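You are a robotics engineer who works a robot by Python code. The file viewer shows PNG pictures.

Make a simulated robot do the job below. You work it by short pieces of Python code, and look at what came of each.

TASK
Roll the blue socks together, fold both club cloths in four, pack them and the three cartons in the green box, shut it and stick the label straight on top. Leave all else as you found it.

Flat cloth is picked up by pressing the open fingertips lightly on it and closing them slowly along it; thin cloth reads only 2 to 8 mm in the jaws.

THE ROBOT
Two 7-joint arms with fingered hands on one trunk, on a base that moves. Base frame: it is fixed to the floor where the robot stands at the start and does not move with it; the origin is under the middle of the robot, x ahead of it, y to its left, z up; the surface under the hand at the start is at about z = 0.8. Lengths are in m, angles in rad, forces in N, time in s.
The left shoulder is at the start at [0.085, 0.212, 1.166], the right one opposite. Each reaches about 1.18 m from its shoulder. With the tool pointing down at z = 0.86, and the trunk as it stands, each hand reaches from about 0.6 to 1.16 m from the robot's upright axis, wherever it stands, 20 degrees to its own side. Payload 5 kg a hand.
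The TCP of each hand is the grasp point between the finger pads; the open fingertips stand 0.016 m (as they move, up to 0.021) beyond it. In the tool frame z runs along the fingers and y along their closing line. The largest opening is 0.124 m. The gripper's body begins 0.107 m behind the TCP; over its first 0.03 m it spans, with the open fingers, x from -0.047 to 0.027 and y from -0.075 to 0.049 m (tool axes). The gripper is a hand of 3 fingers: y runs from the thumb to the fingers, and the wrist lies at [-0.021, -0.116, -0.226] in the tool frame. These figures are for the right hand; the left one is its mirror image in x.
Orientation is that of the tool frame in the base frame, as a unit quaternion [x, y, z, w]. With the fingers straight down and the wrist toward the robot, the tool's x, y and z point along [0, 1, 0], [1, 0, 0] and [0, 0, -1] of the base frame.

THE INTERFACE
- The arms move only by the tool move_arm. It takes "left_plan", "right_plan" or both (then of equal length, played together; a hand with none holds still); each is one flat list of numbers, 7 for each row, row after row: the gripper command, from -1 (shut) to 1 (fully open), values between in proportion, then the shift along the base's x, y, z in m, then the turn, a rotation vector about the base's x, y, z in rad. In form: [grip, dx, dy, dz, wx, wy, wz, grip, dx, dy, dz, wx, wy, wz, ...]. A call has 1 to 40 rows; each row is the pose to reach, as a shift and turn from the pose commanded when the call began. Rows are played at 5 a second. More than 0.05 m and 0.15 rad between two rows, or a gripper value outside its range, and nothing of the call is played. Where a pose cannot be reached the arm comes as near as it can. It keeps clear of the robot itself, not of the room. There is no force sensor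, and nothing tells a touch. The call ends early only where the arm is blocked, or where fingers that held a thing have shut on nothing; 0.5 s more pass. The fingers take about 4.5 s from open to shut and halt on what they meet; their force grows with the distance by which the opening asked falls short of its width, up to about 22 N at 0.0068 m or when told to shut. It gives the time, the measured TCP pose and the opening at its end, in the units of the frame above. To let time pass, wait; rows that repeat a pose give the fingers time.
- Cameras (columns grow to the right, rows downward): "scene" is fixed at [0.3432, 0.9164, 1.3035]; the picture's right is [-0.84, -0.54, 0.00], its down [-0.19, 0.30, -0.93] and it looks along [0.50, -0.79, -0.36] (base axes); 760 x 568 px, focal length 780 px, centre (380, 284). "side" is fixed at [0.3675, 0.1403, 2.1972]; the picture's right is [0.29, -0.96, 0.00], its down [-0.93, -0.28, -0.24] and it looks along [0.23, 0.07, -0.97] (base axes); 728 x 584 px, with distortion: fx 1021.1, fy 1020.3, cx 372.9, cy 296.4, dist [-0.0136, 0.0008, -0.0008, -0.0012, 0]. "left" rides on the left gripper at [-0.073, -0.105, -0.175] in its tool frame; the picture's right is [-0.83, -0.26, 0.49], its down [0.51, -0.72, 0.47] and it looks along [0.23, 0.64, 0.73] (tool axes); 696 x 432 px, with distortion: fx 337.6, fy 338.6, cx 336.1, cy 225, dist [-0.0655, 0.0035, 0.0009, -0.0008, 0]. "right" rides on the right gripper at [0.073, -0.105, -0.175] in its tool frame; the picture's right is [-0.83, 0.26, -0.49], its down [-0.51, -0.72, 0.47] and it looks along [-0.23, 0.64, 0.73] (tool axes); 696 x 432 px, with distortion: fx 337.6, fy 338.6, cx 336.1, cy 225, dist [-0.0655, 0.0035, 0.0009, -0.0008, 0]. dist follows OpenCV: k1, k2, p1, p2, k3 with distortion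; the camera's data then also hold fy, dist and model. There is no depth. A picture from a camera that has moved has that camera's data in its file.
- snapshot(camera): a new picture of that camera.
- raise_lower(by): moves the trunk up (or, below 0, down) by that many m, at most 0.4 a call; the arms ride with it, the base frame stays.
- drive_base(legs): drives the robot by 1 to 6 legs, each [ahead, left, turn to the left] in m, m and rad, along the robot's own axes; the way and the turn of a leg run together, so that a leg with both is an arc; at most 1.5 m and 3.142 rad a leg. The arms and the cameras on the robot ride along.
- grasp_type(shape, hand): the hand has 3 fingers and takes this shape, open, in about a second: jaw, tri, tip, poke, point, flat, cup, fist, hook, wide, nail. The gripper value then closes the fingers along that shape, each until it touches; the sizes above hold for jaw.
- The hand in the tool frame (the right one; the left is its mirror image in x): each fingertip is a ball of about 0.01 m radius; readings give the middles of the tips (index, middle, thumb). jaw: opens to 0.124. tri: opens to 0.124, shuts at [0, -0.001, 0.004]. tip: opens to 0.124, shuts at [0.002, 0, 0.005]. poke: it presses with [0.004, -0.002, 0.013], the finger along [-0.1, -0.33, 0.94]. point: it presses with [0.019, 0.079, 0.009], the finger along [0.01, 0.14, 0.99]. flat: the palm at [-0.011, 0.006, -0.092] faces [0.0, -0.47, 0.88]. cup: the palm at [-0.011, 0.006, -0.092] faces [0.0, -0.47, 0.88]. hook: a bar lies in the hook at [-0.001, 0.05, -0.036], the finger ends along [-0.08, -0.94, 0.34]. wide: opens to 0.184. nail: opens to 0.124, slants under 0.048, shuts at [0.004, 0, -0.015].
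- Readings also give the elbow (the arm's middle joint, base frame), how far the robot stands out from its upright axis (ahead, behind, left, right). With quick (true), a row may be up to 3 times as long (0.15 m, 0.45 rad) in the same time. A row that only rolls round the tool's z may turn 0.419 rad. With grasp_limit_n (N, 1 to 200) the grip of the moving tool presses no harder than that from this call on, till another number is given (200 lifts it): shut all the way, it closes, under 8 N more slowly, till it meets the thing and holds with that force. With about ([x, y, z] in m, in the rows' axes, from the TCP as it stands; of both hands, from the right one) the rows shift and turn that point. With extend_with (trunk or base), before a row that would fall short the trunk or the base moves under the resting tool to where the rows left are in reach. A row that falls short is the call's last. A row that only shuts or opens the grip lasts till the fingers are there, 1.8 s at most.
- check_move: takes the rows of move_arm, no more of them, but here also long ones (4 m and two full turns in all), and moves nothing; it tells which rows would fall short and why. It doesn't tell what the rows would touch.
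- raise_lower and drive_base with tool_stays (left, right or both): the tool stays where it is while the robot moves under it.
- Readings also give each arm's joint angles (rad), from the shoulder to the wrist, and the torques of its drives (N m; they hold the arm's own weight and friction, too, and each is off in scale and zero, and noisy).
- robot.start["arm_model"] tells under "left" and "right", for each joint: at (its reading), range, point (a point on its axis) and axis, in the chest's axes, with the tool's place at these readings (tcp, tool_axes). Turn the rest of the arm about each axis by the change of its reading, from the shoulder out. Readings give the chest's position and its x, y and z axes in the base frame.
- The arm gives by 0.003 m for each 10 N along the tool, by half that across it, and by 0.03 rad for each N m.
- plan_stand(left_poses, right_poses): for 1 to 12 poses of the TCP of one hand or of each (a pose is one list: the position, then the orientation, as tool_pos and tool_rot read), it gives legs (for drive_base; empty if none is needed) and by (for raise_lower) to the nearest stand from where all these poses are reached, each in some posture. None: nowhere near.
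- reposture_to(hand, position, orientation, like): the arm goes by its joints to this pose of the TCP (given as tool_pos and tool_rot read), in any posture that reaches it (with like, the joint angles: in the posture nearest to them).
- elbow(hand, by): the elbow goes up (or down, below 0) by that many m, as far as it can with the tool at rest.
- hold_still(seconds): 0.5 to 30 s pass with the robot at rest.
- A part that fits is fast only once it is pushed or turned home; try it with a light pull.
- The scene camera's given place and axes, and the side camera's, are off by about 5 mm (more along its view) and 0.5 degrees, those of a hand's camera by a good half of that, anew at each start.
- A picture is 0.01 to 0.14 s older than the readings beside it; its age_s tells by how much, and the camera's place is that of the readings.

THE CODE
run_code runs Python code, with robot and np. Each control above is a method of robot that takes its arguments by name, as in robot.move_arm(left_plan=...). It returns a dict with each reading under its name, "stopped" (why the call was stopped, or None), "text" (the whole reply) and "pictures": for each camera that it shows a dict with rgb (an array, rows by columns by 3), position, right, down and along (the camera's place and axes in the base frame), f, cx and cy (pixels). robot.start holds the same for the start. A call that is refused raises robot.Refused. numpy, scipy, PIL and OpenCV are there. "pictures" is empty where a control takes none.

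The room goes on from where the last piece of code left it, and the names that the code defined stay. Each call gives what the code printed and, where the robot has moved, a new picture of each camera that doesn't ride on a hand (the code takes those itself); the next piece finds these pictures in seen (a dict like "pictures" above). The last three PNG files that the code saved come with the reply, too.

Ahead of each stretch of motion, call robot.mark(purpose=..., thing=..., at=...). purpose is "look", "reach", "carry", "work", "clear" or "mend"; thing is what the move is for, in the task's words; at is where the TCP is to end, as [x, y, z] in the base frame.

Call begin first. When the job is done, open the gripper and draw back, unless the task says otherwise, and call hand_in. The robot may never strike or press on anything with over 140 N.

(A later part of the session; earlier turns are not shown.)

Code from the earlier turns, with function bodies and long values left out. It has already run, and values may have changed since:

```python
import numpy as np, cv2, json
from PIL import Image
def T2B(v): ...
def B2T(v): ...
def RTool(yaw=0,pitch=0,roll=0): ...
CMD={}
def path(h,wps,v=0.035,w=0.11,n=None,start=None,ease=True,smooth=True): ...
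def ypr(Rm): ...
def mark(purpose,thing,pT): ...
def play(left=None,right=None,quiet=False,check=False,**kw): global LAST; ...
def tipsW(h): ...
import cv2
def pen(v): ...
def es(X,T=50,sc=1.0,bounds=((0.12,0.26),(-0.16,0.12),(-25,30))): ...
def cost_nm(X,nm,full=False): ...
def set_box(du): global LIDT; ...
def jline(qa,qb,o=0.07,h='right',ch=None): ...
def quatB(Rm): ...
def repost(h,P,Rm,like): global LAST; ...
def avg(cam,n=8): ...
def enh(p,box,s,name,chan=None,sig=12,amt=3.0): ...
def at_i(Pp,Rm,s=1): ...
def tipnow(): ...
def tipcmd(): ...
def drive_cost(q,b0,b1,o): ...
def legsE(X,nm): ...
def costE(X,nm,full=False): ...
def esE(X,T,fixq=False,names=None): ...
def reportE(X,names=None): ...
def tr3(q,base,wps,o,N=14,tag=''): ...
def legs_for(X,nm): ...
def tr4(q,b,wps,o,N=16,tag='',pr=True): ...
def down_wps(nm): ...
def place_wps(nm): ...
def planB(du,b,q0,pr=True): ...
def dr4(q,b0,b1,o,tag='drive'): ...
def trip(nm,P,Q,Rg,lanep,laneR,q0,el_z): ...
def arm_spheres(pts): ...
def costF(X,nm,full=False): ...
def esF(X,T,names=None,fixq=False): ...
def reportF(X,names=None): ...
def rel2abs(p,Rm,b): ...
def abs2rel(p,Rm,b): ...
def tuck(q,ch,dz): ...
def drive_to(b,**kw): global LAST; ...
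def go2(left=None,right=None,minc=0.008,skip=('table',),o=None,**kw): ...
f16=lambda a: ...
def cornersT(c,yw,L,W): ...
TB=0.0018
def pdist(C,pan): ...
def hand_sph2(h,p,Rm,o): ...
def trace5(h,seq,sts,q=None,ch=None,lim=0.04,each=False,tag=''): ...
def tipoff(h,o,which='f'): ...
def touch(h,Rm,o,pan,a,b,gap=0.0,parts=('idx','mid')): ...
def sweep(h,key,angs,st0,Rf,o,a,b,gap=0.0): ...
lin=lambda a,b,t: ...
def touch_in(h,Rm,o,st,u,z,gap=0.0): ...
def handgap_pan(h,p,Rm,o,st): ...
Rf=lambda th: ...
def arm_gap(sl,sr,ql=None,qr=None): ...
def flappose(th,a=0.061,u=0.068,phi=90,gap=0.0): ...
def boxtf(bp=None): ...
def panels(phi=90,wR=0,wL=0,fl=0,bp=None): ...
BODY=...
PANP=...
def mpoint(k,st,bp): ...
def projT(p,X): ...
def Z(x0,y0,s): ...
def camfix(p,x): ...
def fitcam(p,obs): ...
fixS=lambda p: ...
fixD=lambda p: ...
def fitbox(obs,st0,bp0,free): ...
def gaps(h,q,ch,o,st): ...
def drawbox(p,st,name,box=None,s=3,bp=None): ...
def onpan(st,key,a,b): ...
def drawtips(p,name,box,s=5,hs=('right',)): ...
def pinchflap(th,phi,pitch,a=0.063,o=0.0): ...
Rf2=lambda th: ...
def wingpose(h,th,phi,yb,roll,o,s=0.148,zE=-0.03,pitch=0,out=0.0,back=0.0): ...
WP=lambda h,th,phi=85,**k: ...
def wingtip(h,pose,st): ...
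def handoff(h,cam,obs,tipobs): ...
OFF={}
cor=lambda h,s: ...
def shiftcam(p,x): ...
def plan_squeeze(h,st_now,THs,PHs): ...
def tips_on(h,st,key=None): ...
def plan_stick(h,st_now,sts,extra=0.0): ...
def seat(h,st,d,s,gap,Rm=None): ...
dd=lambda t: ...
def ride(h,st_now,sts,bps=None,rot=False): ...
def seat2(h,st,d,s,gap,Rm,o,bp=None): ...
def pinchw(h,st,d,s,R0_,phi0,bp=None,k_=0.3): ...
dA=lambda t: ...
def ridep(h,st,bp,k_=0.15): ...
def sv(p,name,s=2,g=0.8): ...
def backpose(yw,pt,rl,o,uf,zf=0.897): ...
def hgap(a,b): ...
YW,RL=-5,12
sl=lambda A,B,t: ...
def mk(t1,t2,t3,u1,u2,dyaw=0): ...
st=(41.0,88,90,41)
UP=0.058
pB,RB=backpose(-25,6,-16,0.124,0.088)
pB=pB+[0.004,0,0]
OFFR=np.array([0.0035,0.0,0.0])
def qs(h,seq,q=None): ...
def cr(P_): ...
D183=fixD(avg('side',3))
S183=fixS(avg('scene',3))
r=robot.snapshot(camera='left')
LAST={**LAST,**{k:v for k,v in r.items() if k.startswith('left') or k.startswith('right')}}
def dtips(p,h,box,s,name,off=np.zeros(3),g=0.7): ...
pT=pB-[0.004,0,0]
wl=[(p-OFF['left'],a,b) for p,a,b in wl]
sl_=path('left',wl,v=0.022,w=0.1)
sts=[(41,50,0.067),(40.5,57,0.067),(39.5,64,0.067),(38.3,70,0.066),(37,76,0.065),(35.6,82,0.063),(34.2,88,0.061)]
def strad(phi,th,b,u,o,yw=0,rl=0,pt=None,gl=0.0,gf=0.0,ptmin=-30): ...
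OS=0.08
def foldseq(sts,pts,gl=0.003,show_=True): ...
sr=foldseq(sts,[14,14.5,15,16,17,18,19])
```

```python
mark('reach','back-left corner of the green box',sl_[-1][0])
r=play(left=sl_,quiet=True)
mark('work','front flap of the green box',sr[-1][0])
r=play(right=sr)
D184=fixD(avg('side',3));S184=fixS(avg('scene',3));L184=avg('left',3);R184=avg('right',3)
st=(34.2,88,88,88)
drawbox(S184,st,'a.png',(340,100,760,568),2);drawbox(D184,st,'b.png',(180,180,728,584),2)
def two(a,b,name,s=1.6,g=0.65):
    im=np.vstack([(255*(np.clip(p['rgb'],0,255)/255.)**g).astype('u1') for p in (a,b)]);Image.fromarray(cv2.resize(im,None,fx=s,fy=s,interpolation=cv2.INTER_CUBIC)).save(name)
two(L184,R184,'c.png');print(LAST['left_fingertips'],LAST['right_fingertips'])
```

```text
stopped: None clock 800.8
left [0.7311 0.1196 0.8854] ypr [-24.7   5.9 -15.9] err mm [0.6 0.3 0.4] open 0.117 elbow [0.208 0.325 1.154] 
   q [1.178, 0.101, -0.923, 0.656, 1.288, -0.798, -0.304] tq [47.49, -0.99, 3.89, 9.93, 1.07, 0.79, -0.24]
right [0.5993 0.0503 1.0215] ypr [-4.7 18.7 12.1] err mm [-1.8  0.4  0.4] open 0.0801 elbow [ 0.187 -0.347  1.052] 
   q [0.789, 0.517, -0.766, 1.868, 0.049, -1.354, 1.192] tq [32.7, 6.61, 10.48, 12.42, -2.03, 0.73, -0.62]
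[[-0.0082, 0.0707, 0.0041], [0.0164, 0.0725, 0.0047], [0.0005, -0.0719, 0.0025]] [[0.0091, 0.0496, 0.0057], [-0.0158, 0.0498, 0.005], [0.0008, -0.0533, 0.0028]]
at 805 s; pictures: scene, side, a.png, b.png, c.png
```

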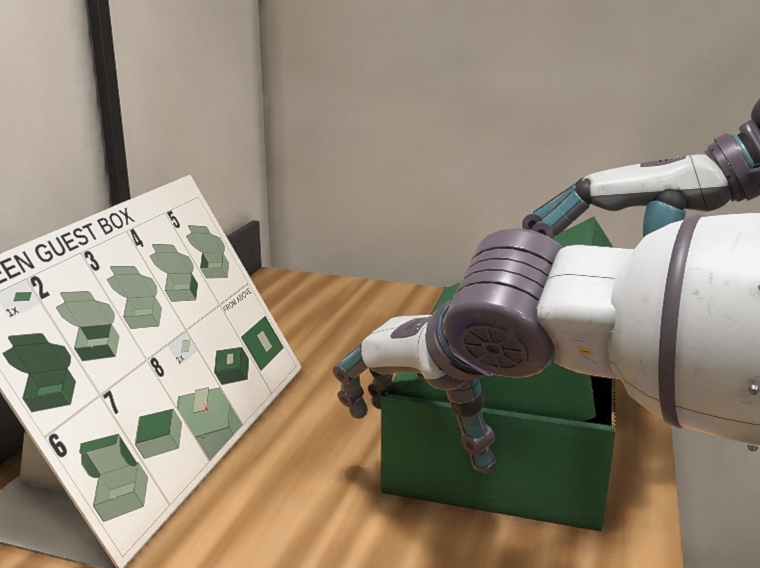

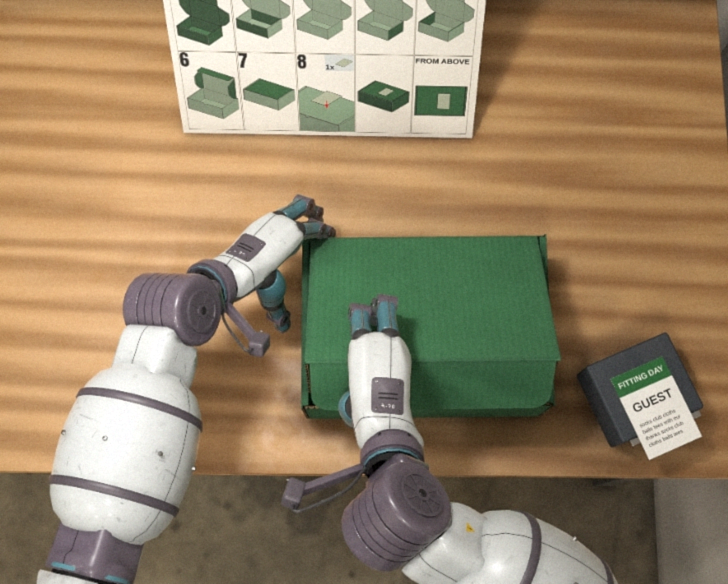

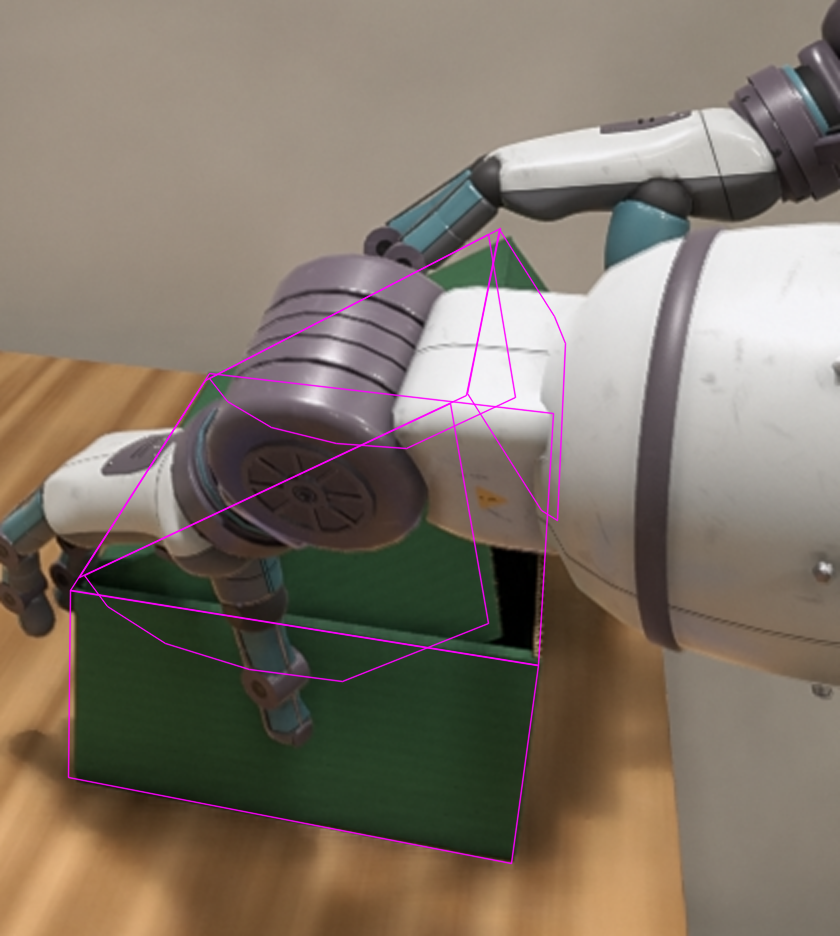

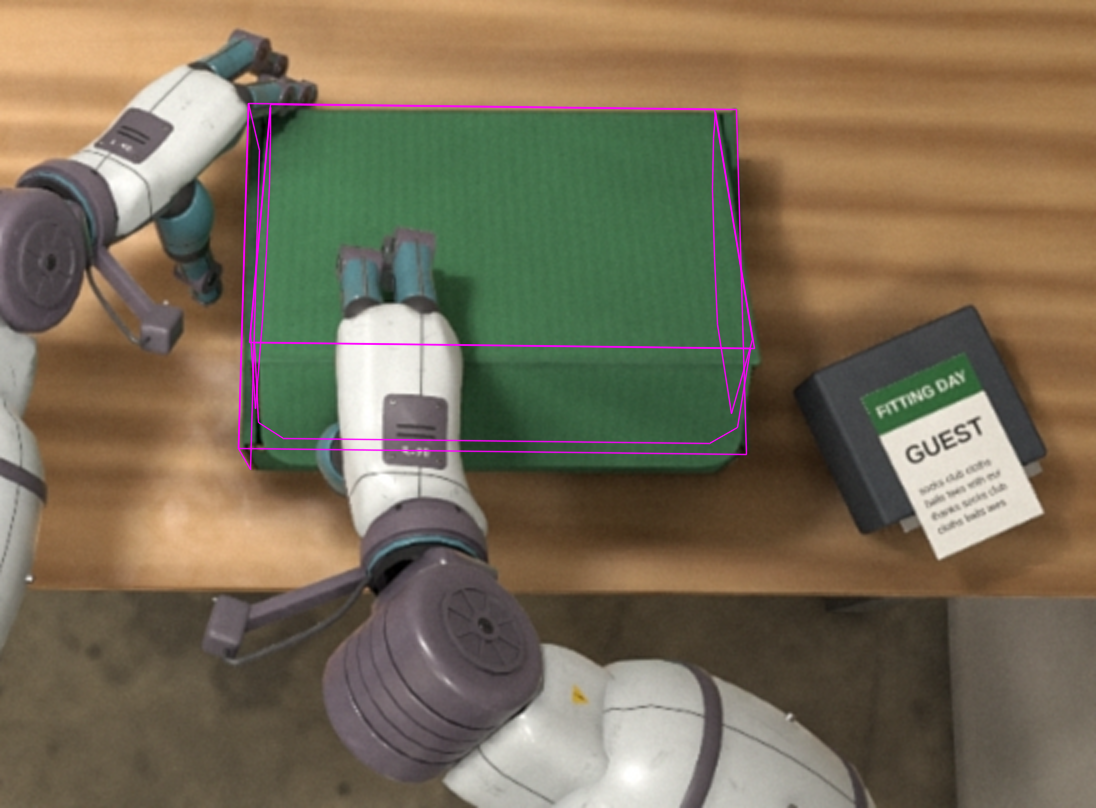

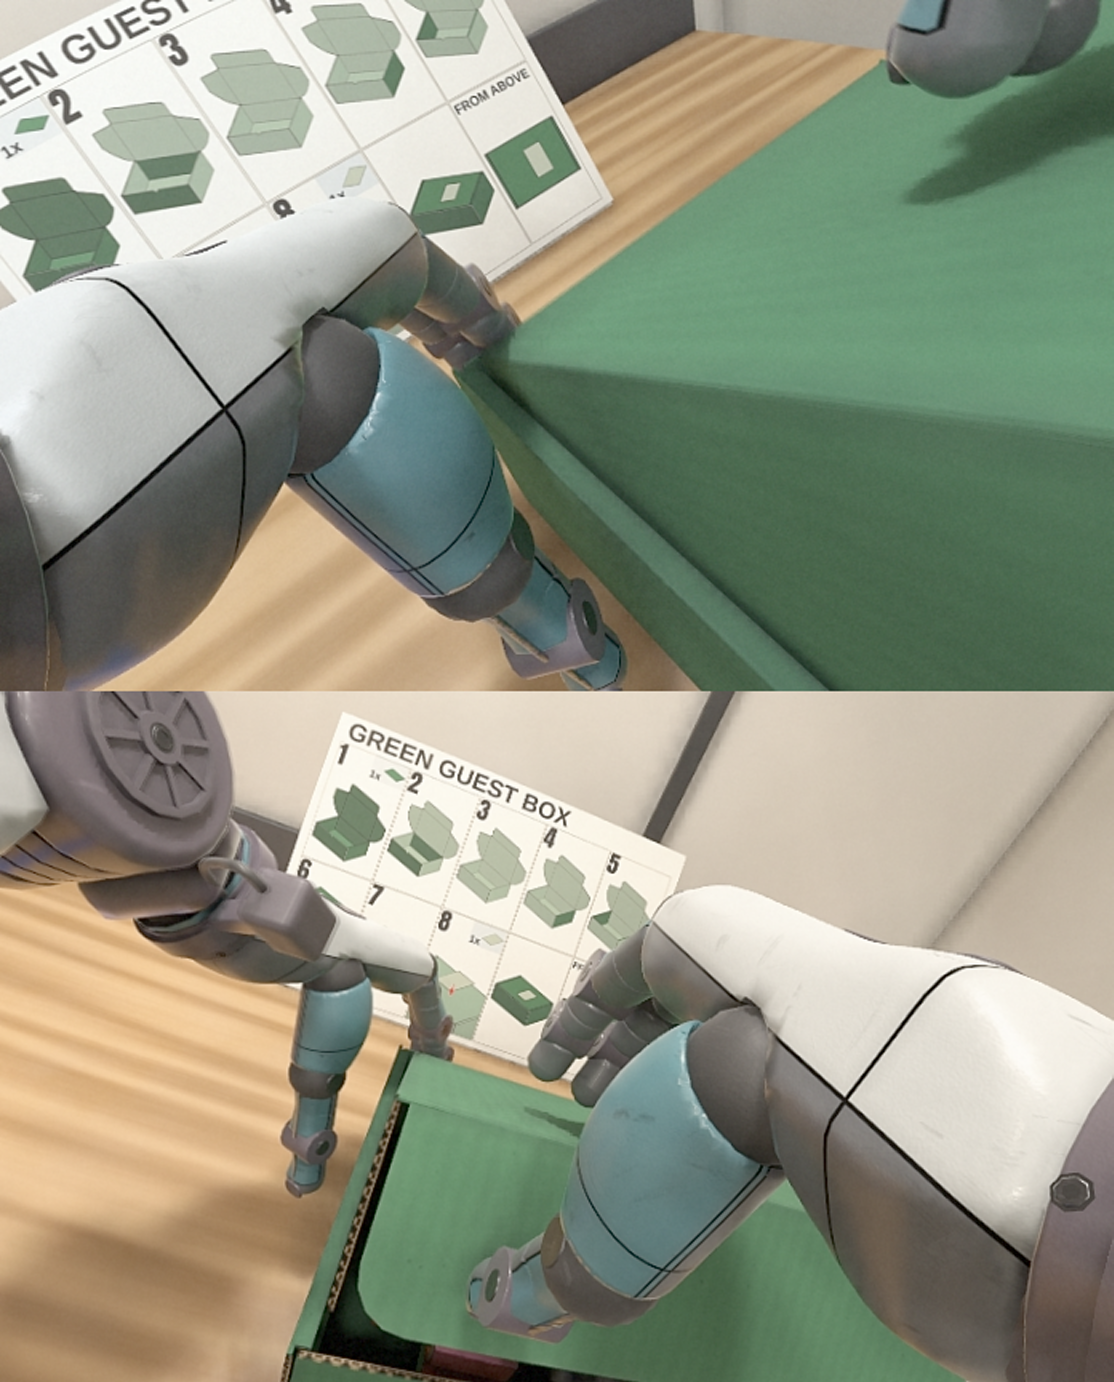

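```python
print(PANP,BODY)
BP=[0.0,-0.010,0.6,0,0];st=(32,88,88,80)
R184s=shiftcam(R184,OFFR)
drawbox(S184,st,'a.png',(360,190,660,550),3);drawbox(D184,st,'b.png',(280,210,590,440),4);drawbox(R184s,st,'c.png',(150,200,600,432),3)
```

```text
{'wLt': ('wL', 0.104, 0.174), 'wLl': ('wL', 0.104, 0.095), 'wRt': ('wR', 0.104, 0.174), 'wRl': ('wR', 0.104, 0.095), 'cL': ('lid', 0.147, 0.219), 'cR': ('lid', -0.147, 0.219), 'fL': ('flap', 0.128, 0.079), 'fR': ('flap', -0.128, 0.079), 'wLm': ('wL', 0.09, 0.179), 'wRm': ('wR', 0.09, 0.179)} {'FLt': (0.554, 0.1365, 0.92), 'FRt': (0.554, -0.1835, 0.92), 'BLt': (0.781, 0.1365, 0.92), 'BRt': (0.781, -0.1835, 0.92), 'FLb': (0.554, 0.1365, 0.808), 'FRb': (0.554, -0.1835, 0.808), 'BLb': (0.781, 0.1365, 0.808), 'BRb': (0.781, -0.1835, 0.808)}
at 805 s; pictures: a.png, b.png, c.png
```

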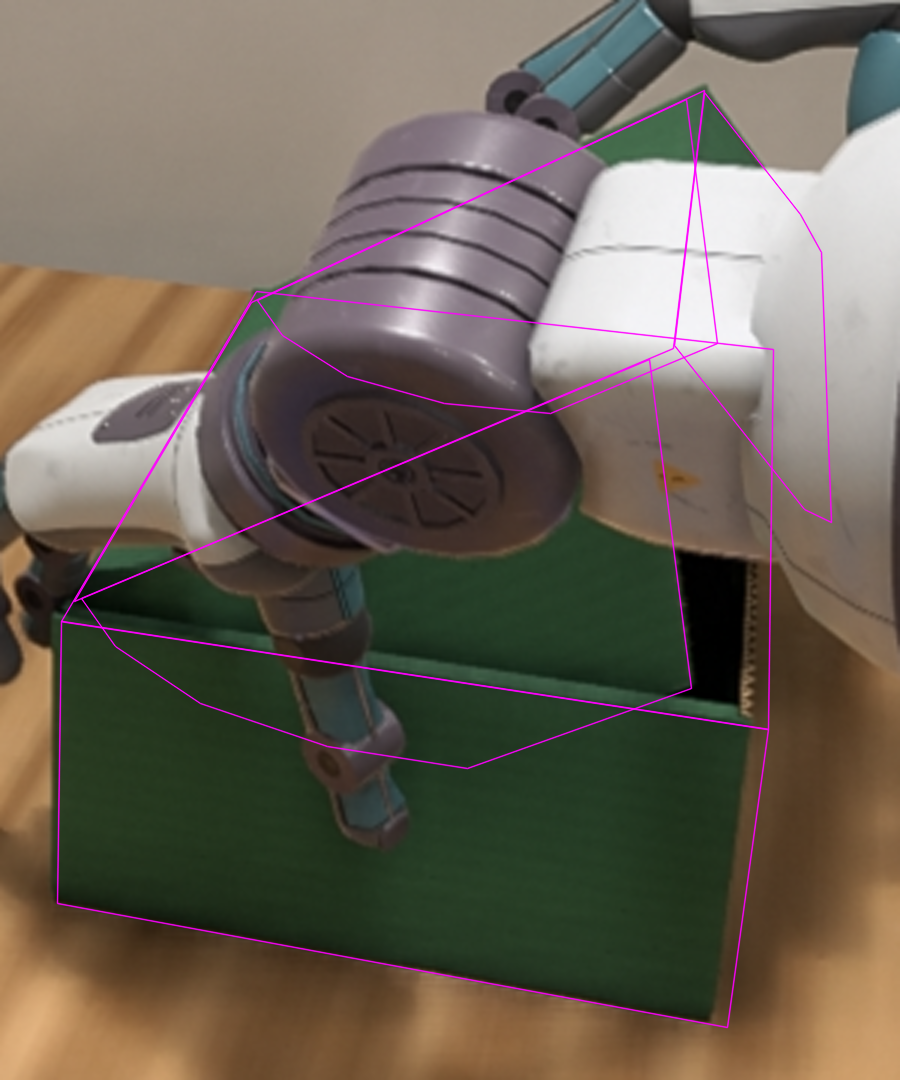

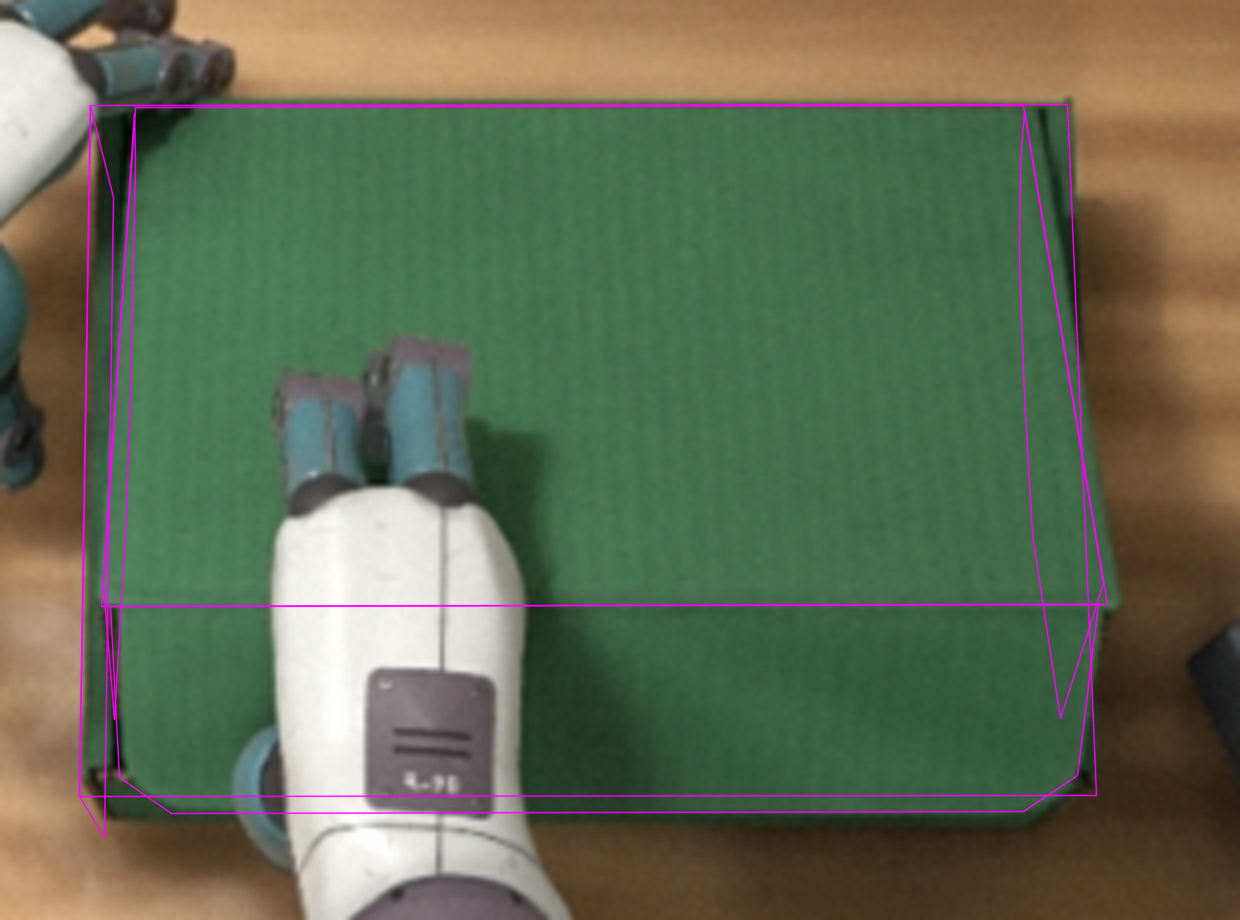

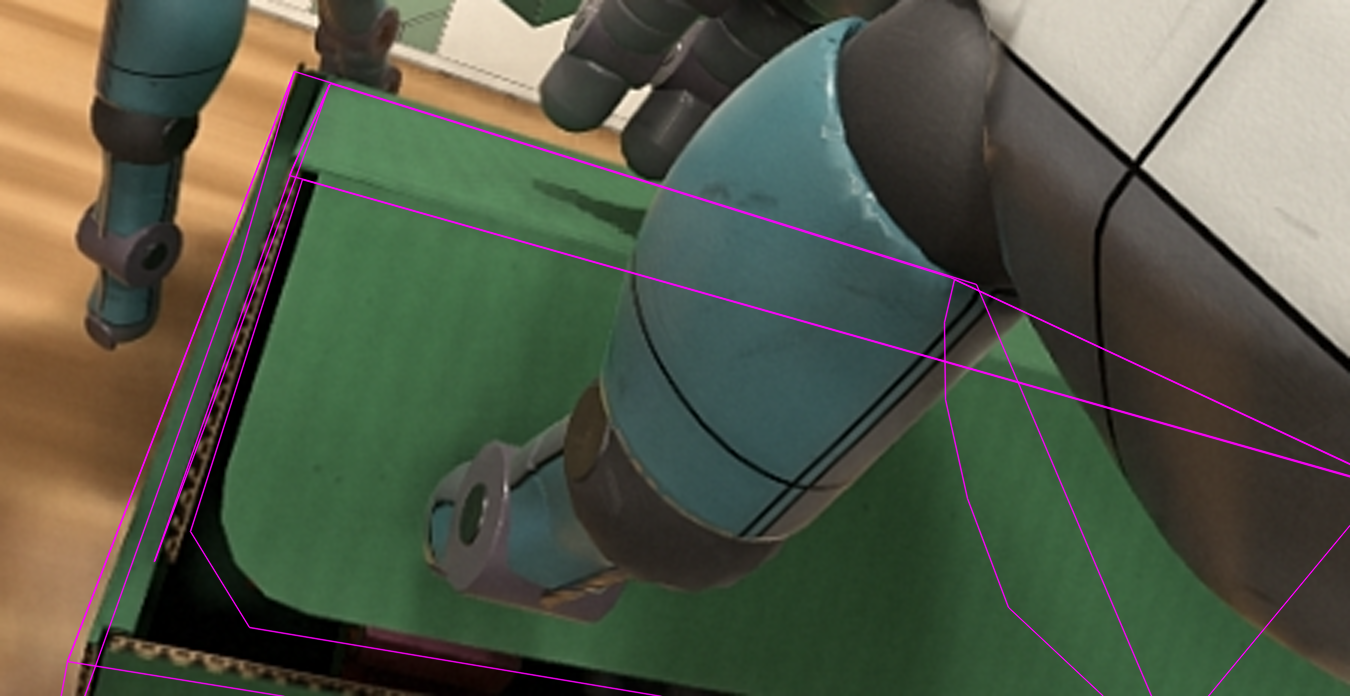

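```python
BP=[0.0015,-0.0115,0.7,0,0]
sts=[(31.7,86,0.0555),(31,92,0.055),(30,97,0.055),(28.8,102,0.0545),(27.5,105.5,0.054),(26.5,107,0.054)]
sr=foldseq(sts,[19]*6,0.001)
sr=[(p+[c,0,0],a,b) for (p,a,b),c in zip(sr,np.linspace(0.004,0.007,6))];print(np.round(CMD['right'][0],4),np.round([x[0] for x in sr],4))
mark('work','front flap of the green box',sr[-1][0])
r=play(right=sr)
D185=fixD(avg('side',3));S185=fixS(avg('scene',3));L185=avg('left',3);R185=shiftcam(avg('right',3),OFFR)
st=(26.5,88,88,107)
drawbox(S185,st,'a.png',(360,190,660,550),3);drawbox(D185,st,'b.png',(280,210,590,440),4);drawbox(R185,st,'c.png',(150,170,600,432),3);print(LAST['left_fingertips'],LAST['right_fingertips'])
```

```text
(31.7, 86, 0.0555) [0.599 0.049 1.017] 19 0.007 s 0.17 (0.081, 'cam', 'idx1.7')
(31, 92, 0.055) [0.602 0.049 1.01 ] 19 0.006 s 0.164 (0.081, 'cam', 'idx2.3')
(30, 97, 0.055) [0.605 0.049 1.003] 19 0.004 s 0.157 (0.082, 'cam', 'idx2.7')
(28.8, 102, 0.0545) [0.608 0.049 0.997] 19 0.002 s 0.151 (0.082, 'cam', 'idx3.3')
(27.5, 105.5, 0.054) [0.61  0.049 0.99 ] 19 0.001 s 0.146 (0.081, 'cam', 'idx3.3')
(26.5, 107, 0.054) [0.61  0.049 0.987] 19.8 0.001 s 0.145 (0.081, 'cam', 'idx3.7')
[0.6011 0.0499 1.0211] [[0.5995 0.0492 1.0171]
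 [0.6036 0.0492 1.0105]
 [0.6068 0.0493 1.0034]
 [0.6104 0.0494 0.9965]
 [0.6129 0.0494 0.9904]
 [0.6137 0.0493 0.9866]]
stopped: None clock 806.9
left [0.7317 0.1201 0.8859] ypr [-24.9   6.1 -16.1] err mm [1.2 0.9 0.9] open 0.1158 elbow [0.208 0.326 1.153] 
   q [1.18, 0.101, -0.92, 0.658, 1.292, -0.801, -0.307] tq [44.72, 0.63, 3.23, 9.08, 1.01, 0.17, -0.38]
right [0.612  0.0496 0.9869] ypr [-4.7 19.5 11.9] err mm [-1.7  0.3  0.3] open 0.0798 elbow [ 0.181 -0.345  1.043] 
   q [0.77, 0.508, -0.784, 1.806, 0.003, -1.283, 1.216] tq [34.01, 6.43, 11.07, 12.17, -2.32, 0.75, -0.58]
[[-0.0082, 0.061, 0.0066], [0.0164, 0.0725, 0.0047], [0.0005, -0.0719, 0.0025]] [[0.0091, 0.0496, 0.0057], [-0.0158, 0.0498, 0.005], [-0.0005, -0.0512, 0.0037]]
at 811 s; pictures: scene, side, a.png, b.png, c.png
```

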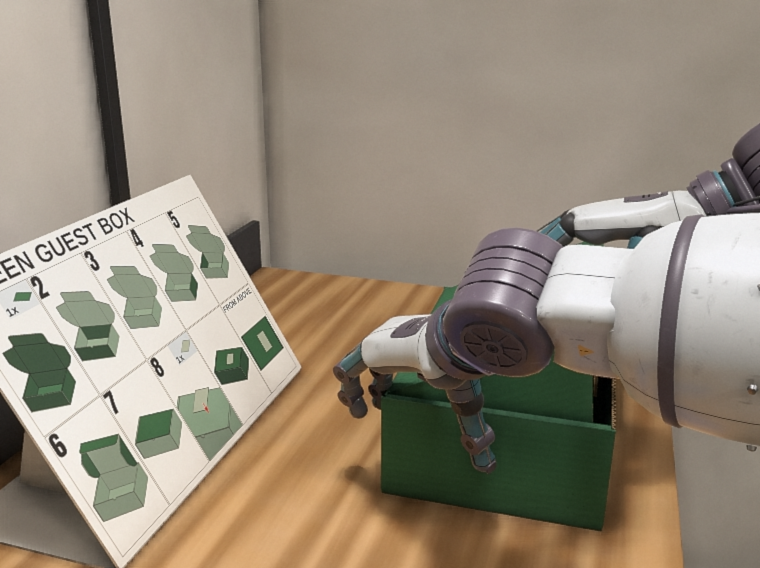

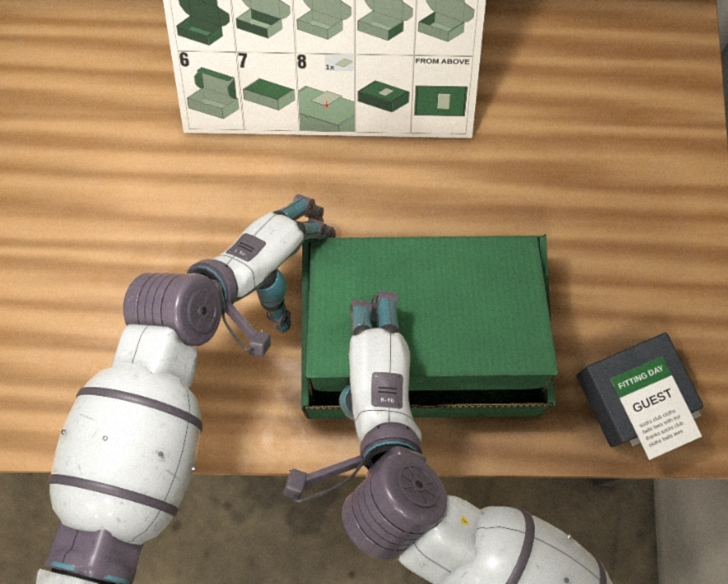

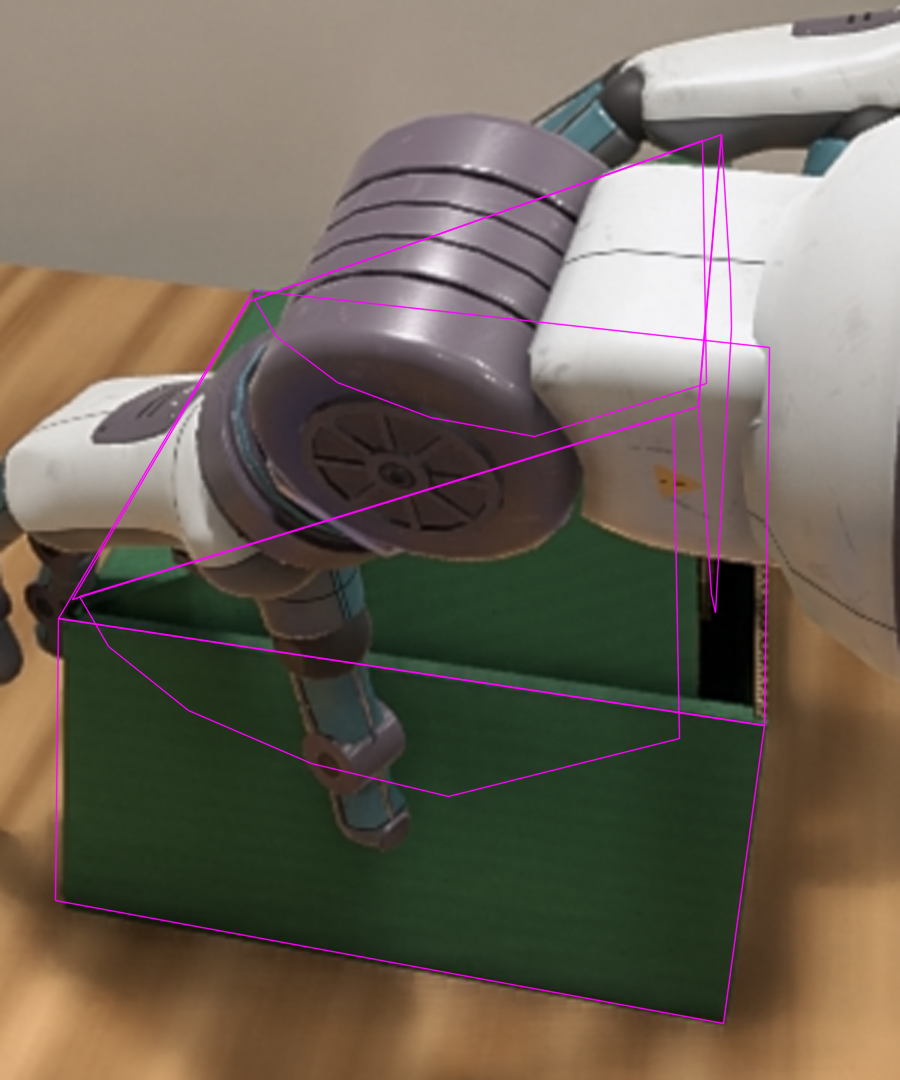

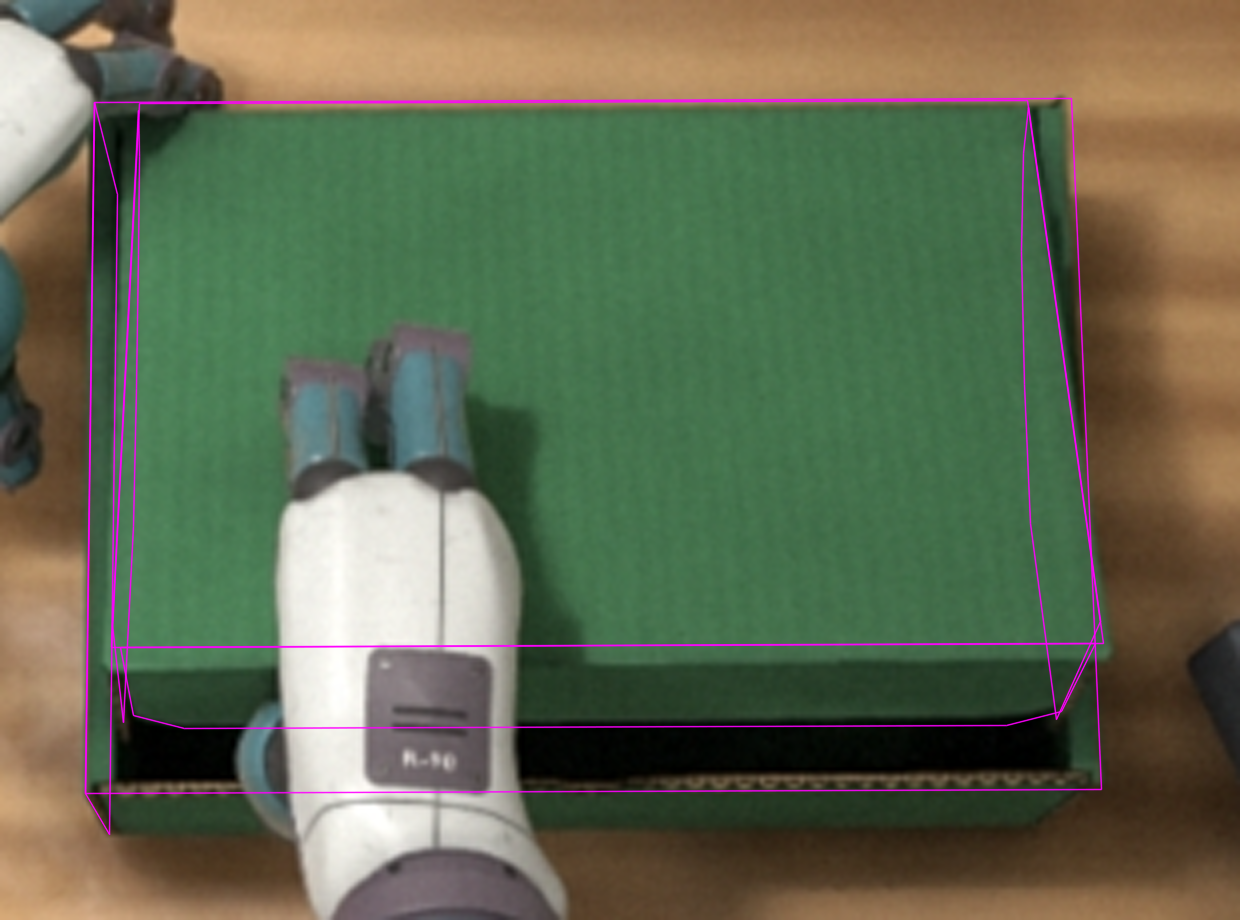

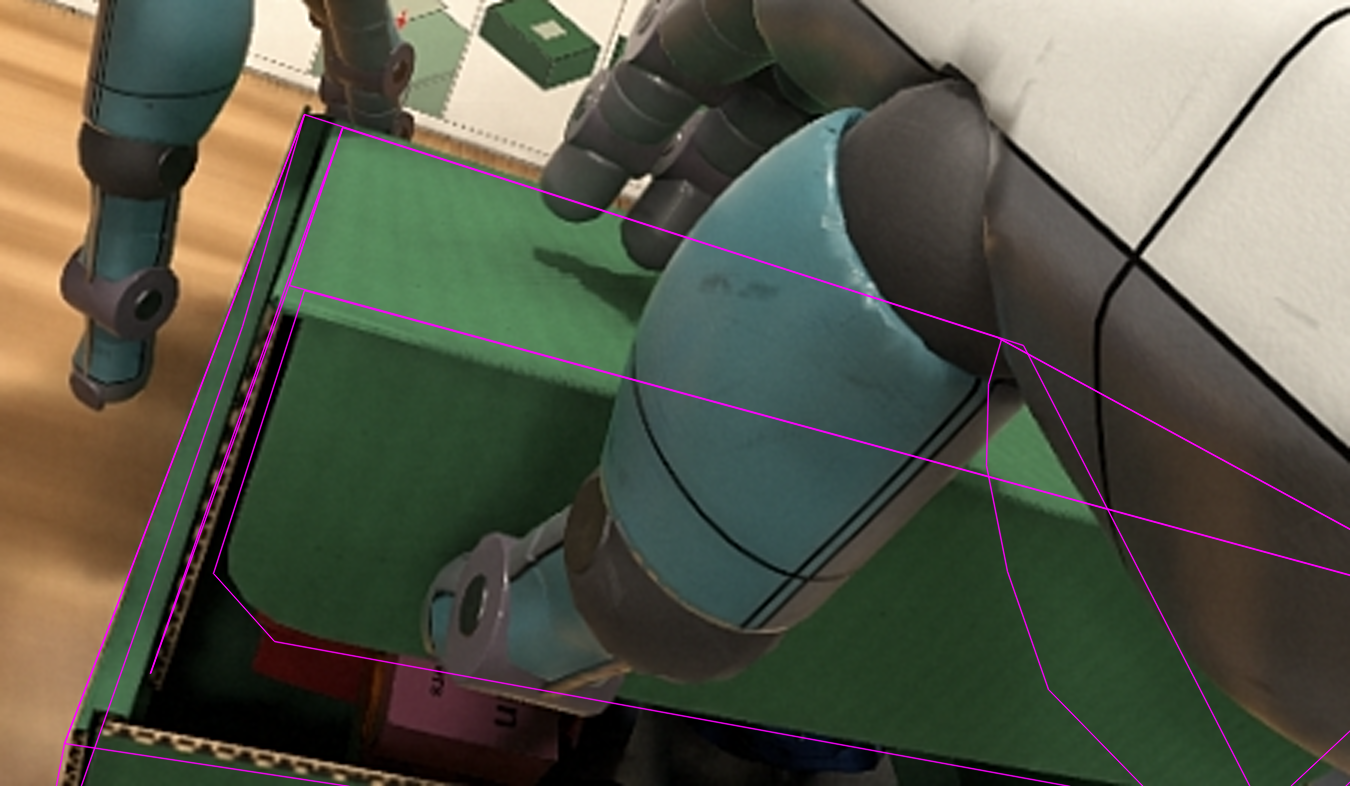

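```python
BP=[-0.001,-0.010,1.0,0,0]
sts=[(24,109,0.0495),(22.3,108,0.049),(20.5,106,0.048),(18.7,103.5,0.046),(16.8,100,0.041),(15,97,0.035)]
sr=foldseq(sts,[5]*6,-0.001)
sr=[(p+[c,0,0],a,b) for (p,a,b),c in zip(sr,[0.003,0.003,0.003,0.002,0.001,0.0])];print(np.round(CMD['right'][0],4),ypr(CMD['right'][1]))
for p,Rm,o in sr: print(np.round(p,4),ypr(Rm),'thumb',np.round(p+OFFR+Rm@tipoff('right',o,'t'),4),'mid',np.round(p+OFFR+Rm@tipoff('right',o,'m'),4))
print(np.round(np.array(tipsW('right'))+OFFR,4))
```

```text
(24, 109, 0.0495) [0.609 0.05  0.979] 17.3 -0.001 s 0.138 (0.08, 'cam', 'idx3.7')
(22.3, 108, 0.049) [0.606 0.049 0.974] 18.8 -0.001 s 0.139 (0.08, 'cam', 'idx3.7')
(20.5, 106, 0.048) [0.603 0.049 0.97 ] 19.9 -0.001 s 0.141 (0.08, 'cam', 'idx3.7')
(18.7, 103.5, 0.046) [0.6   0.049 0.966] 20.3 -0.001 s 0.142 (0.08, 'cam', 'idx3.7')
(16.8, 100, 0.041) [0.598 0.049 0.963] 18.5 -0.001 s 0.142 (0.081, 'cam', 'idx3.7')
(15, 97, 0.035) [0.597 0.05  0.961] 16.0 -0.001 s 0.141 (0.08, 'cam', 'idx4')
[0.6137 0.0493 0.9866] [-5.  19.8 12. ]
[0.608  0.0496 0.9789] [-5.  17.3 12. ] thumb [0.5633 0.0577 0.9609] mid [0.6596 0.0273 0.9866]
[0.6056 0.0494 0.9744] [-5.  18.8 12. ] thumb [0.5613 0.0577 0.9552] mid [0.6568 0.0269 0.9835]
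[0.6026 0.0493 0.97  ] [-5.  19.9 12. ] thumb [0.5587 0.0577 0.9499] mid [0.6536 0.0266 0.9799]
[0.5987 0.0492 0.966 ] [-5.  20.3 12. ] thumb [0.555  0.0577 0.9456] mid [0.6496 0.0264 0.9763]
[0.5955 0.0494 0.9631] [-5.  18.5 12. ] thumb [0.5512 0.0577 0.9442] mid [0.6469 0.027  0.9719]
[0.5935 0.0498 0.9607] [-5. 16. 12.] thumb [0.5483 0.0577 0.9439] mid [0.6454 0.0277 0.9674]
[[0.6646 0.0521 0.9997]
 [0.6625 0.0277 0.9952]
 [0.569  0.0572 0.9667]]
at 811 s; pictures: none, as the robot has not moved
```

```python
mark('work','lid of the green box',sr[-1][0])
r=play(right=sr)
D186=fixD(avg('side',3));S186=fixS(avg('scene',3));L186=avg('left',3);R186=shiftcam(avg('right',3),OFFR)
st=(15,88,88,97)
drawbox(S186,st,'a.png',(360,190,660,550),3);drawbox(D186,st,'b.png',(280,210,590,440),4);drawbox(R186,st,'c.png',(150,170,600,432),3);print(LAST['left_fingertips'],LAST['right_fingertips'])
```

```text
stopped: None clock 813.0
left [0.7311 0.1198 0.8848] ypr [-25.   6. -16.] err mm [ 0.5  0.5 -0.2] open 0.1161 elbow [0.208 0.326 1.152] 
   q [1.18, 0.103, -0.92, 0.66, 1.292, -0.801, -0.311] tq [47.73, -0.76, 4.35, 9.39, 0.89, 1.12, -0.3]
right [0.5933 0.0493 0.9615] ypr [-4.6 16.5 11.7] err mm [-0.2 -0.5  0.8] open 0.0795 elbow [ 0.171 -0.352  1.037] 
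   q [0.742, 0.52, -0.792, 1.817, 0.035, -1.285, 1.216] tq [30.54, 5.39, 9.0, 13.69, -0.66, 0.06, -0.61]
[[-0.0083, 0.0577, 0.0063], [0.0164, 0.0725, 0.0047], [0.0005, -0.0719, 0.0025]] [[0.0091, 0.0496, 0.0057], [-0.0169, 0.0497, 0.0048], [0.0007, -0.0499, 0.0041]]
at 817 s; pictures: scene, side, a.png, b.png, c.png
```

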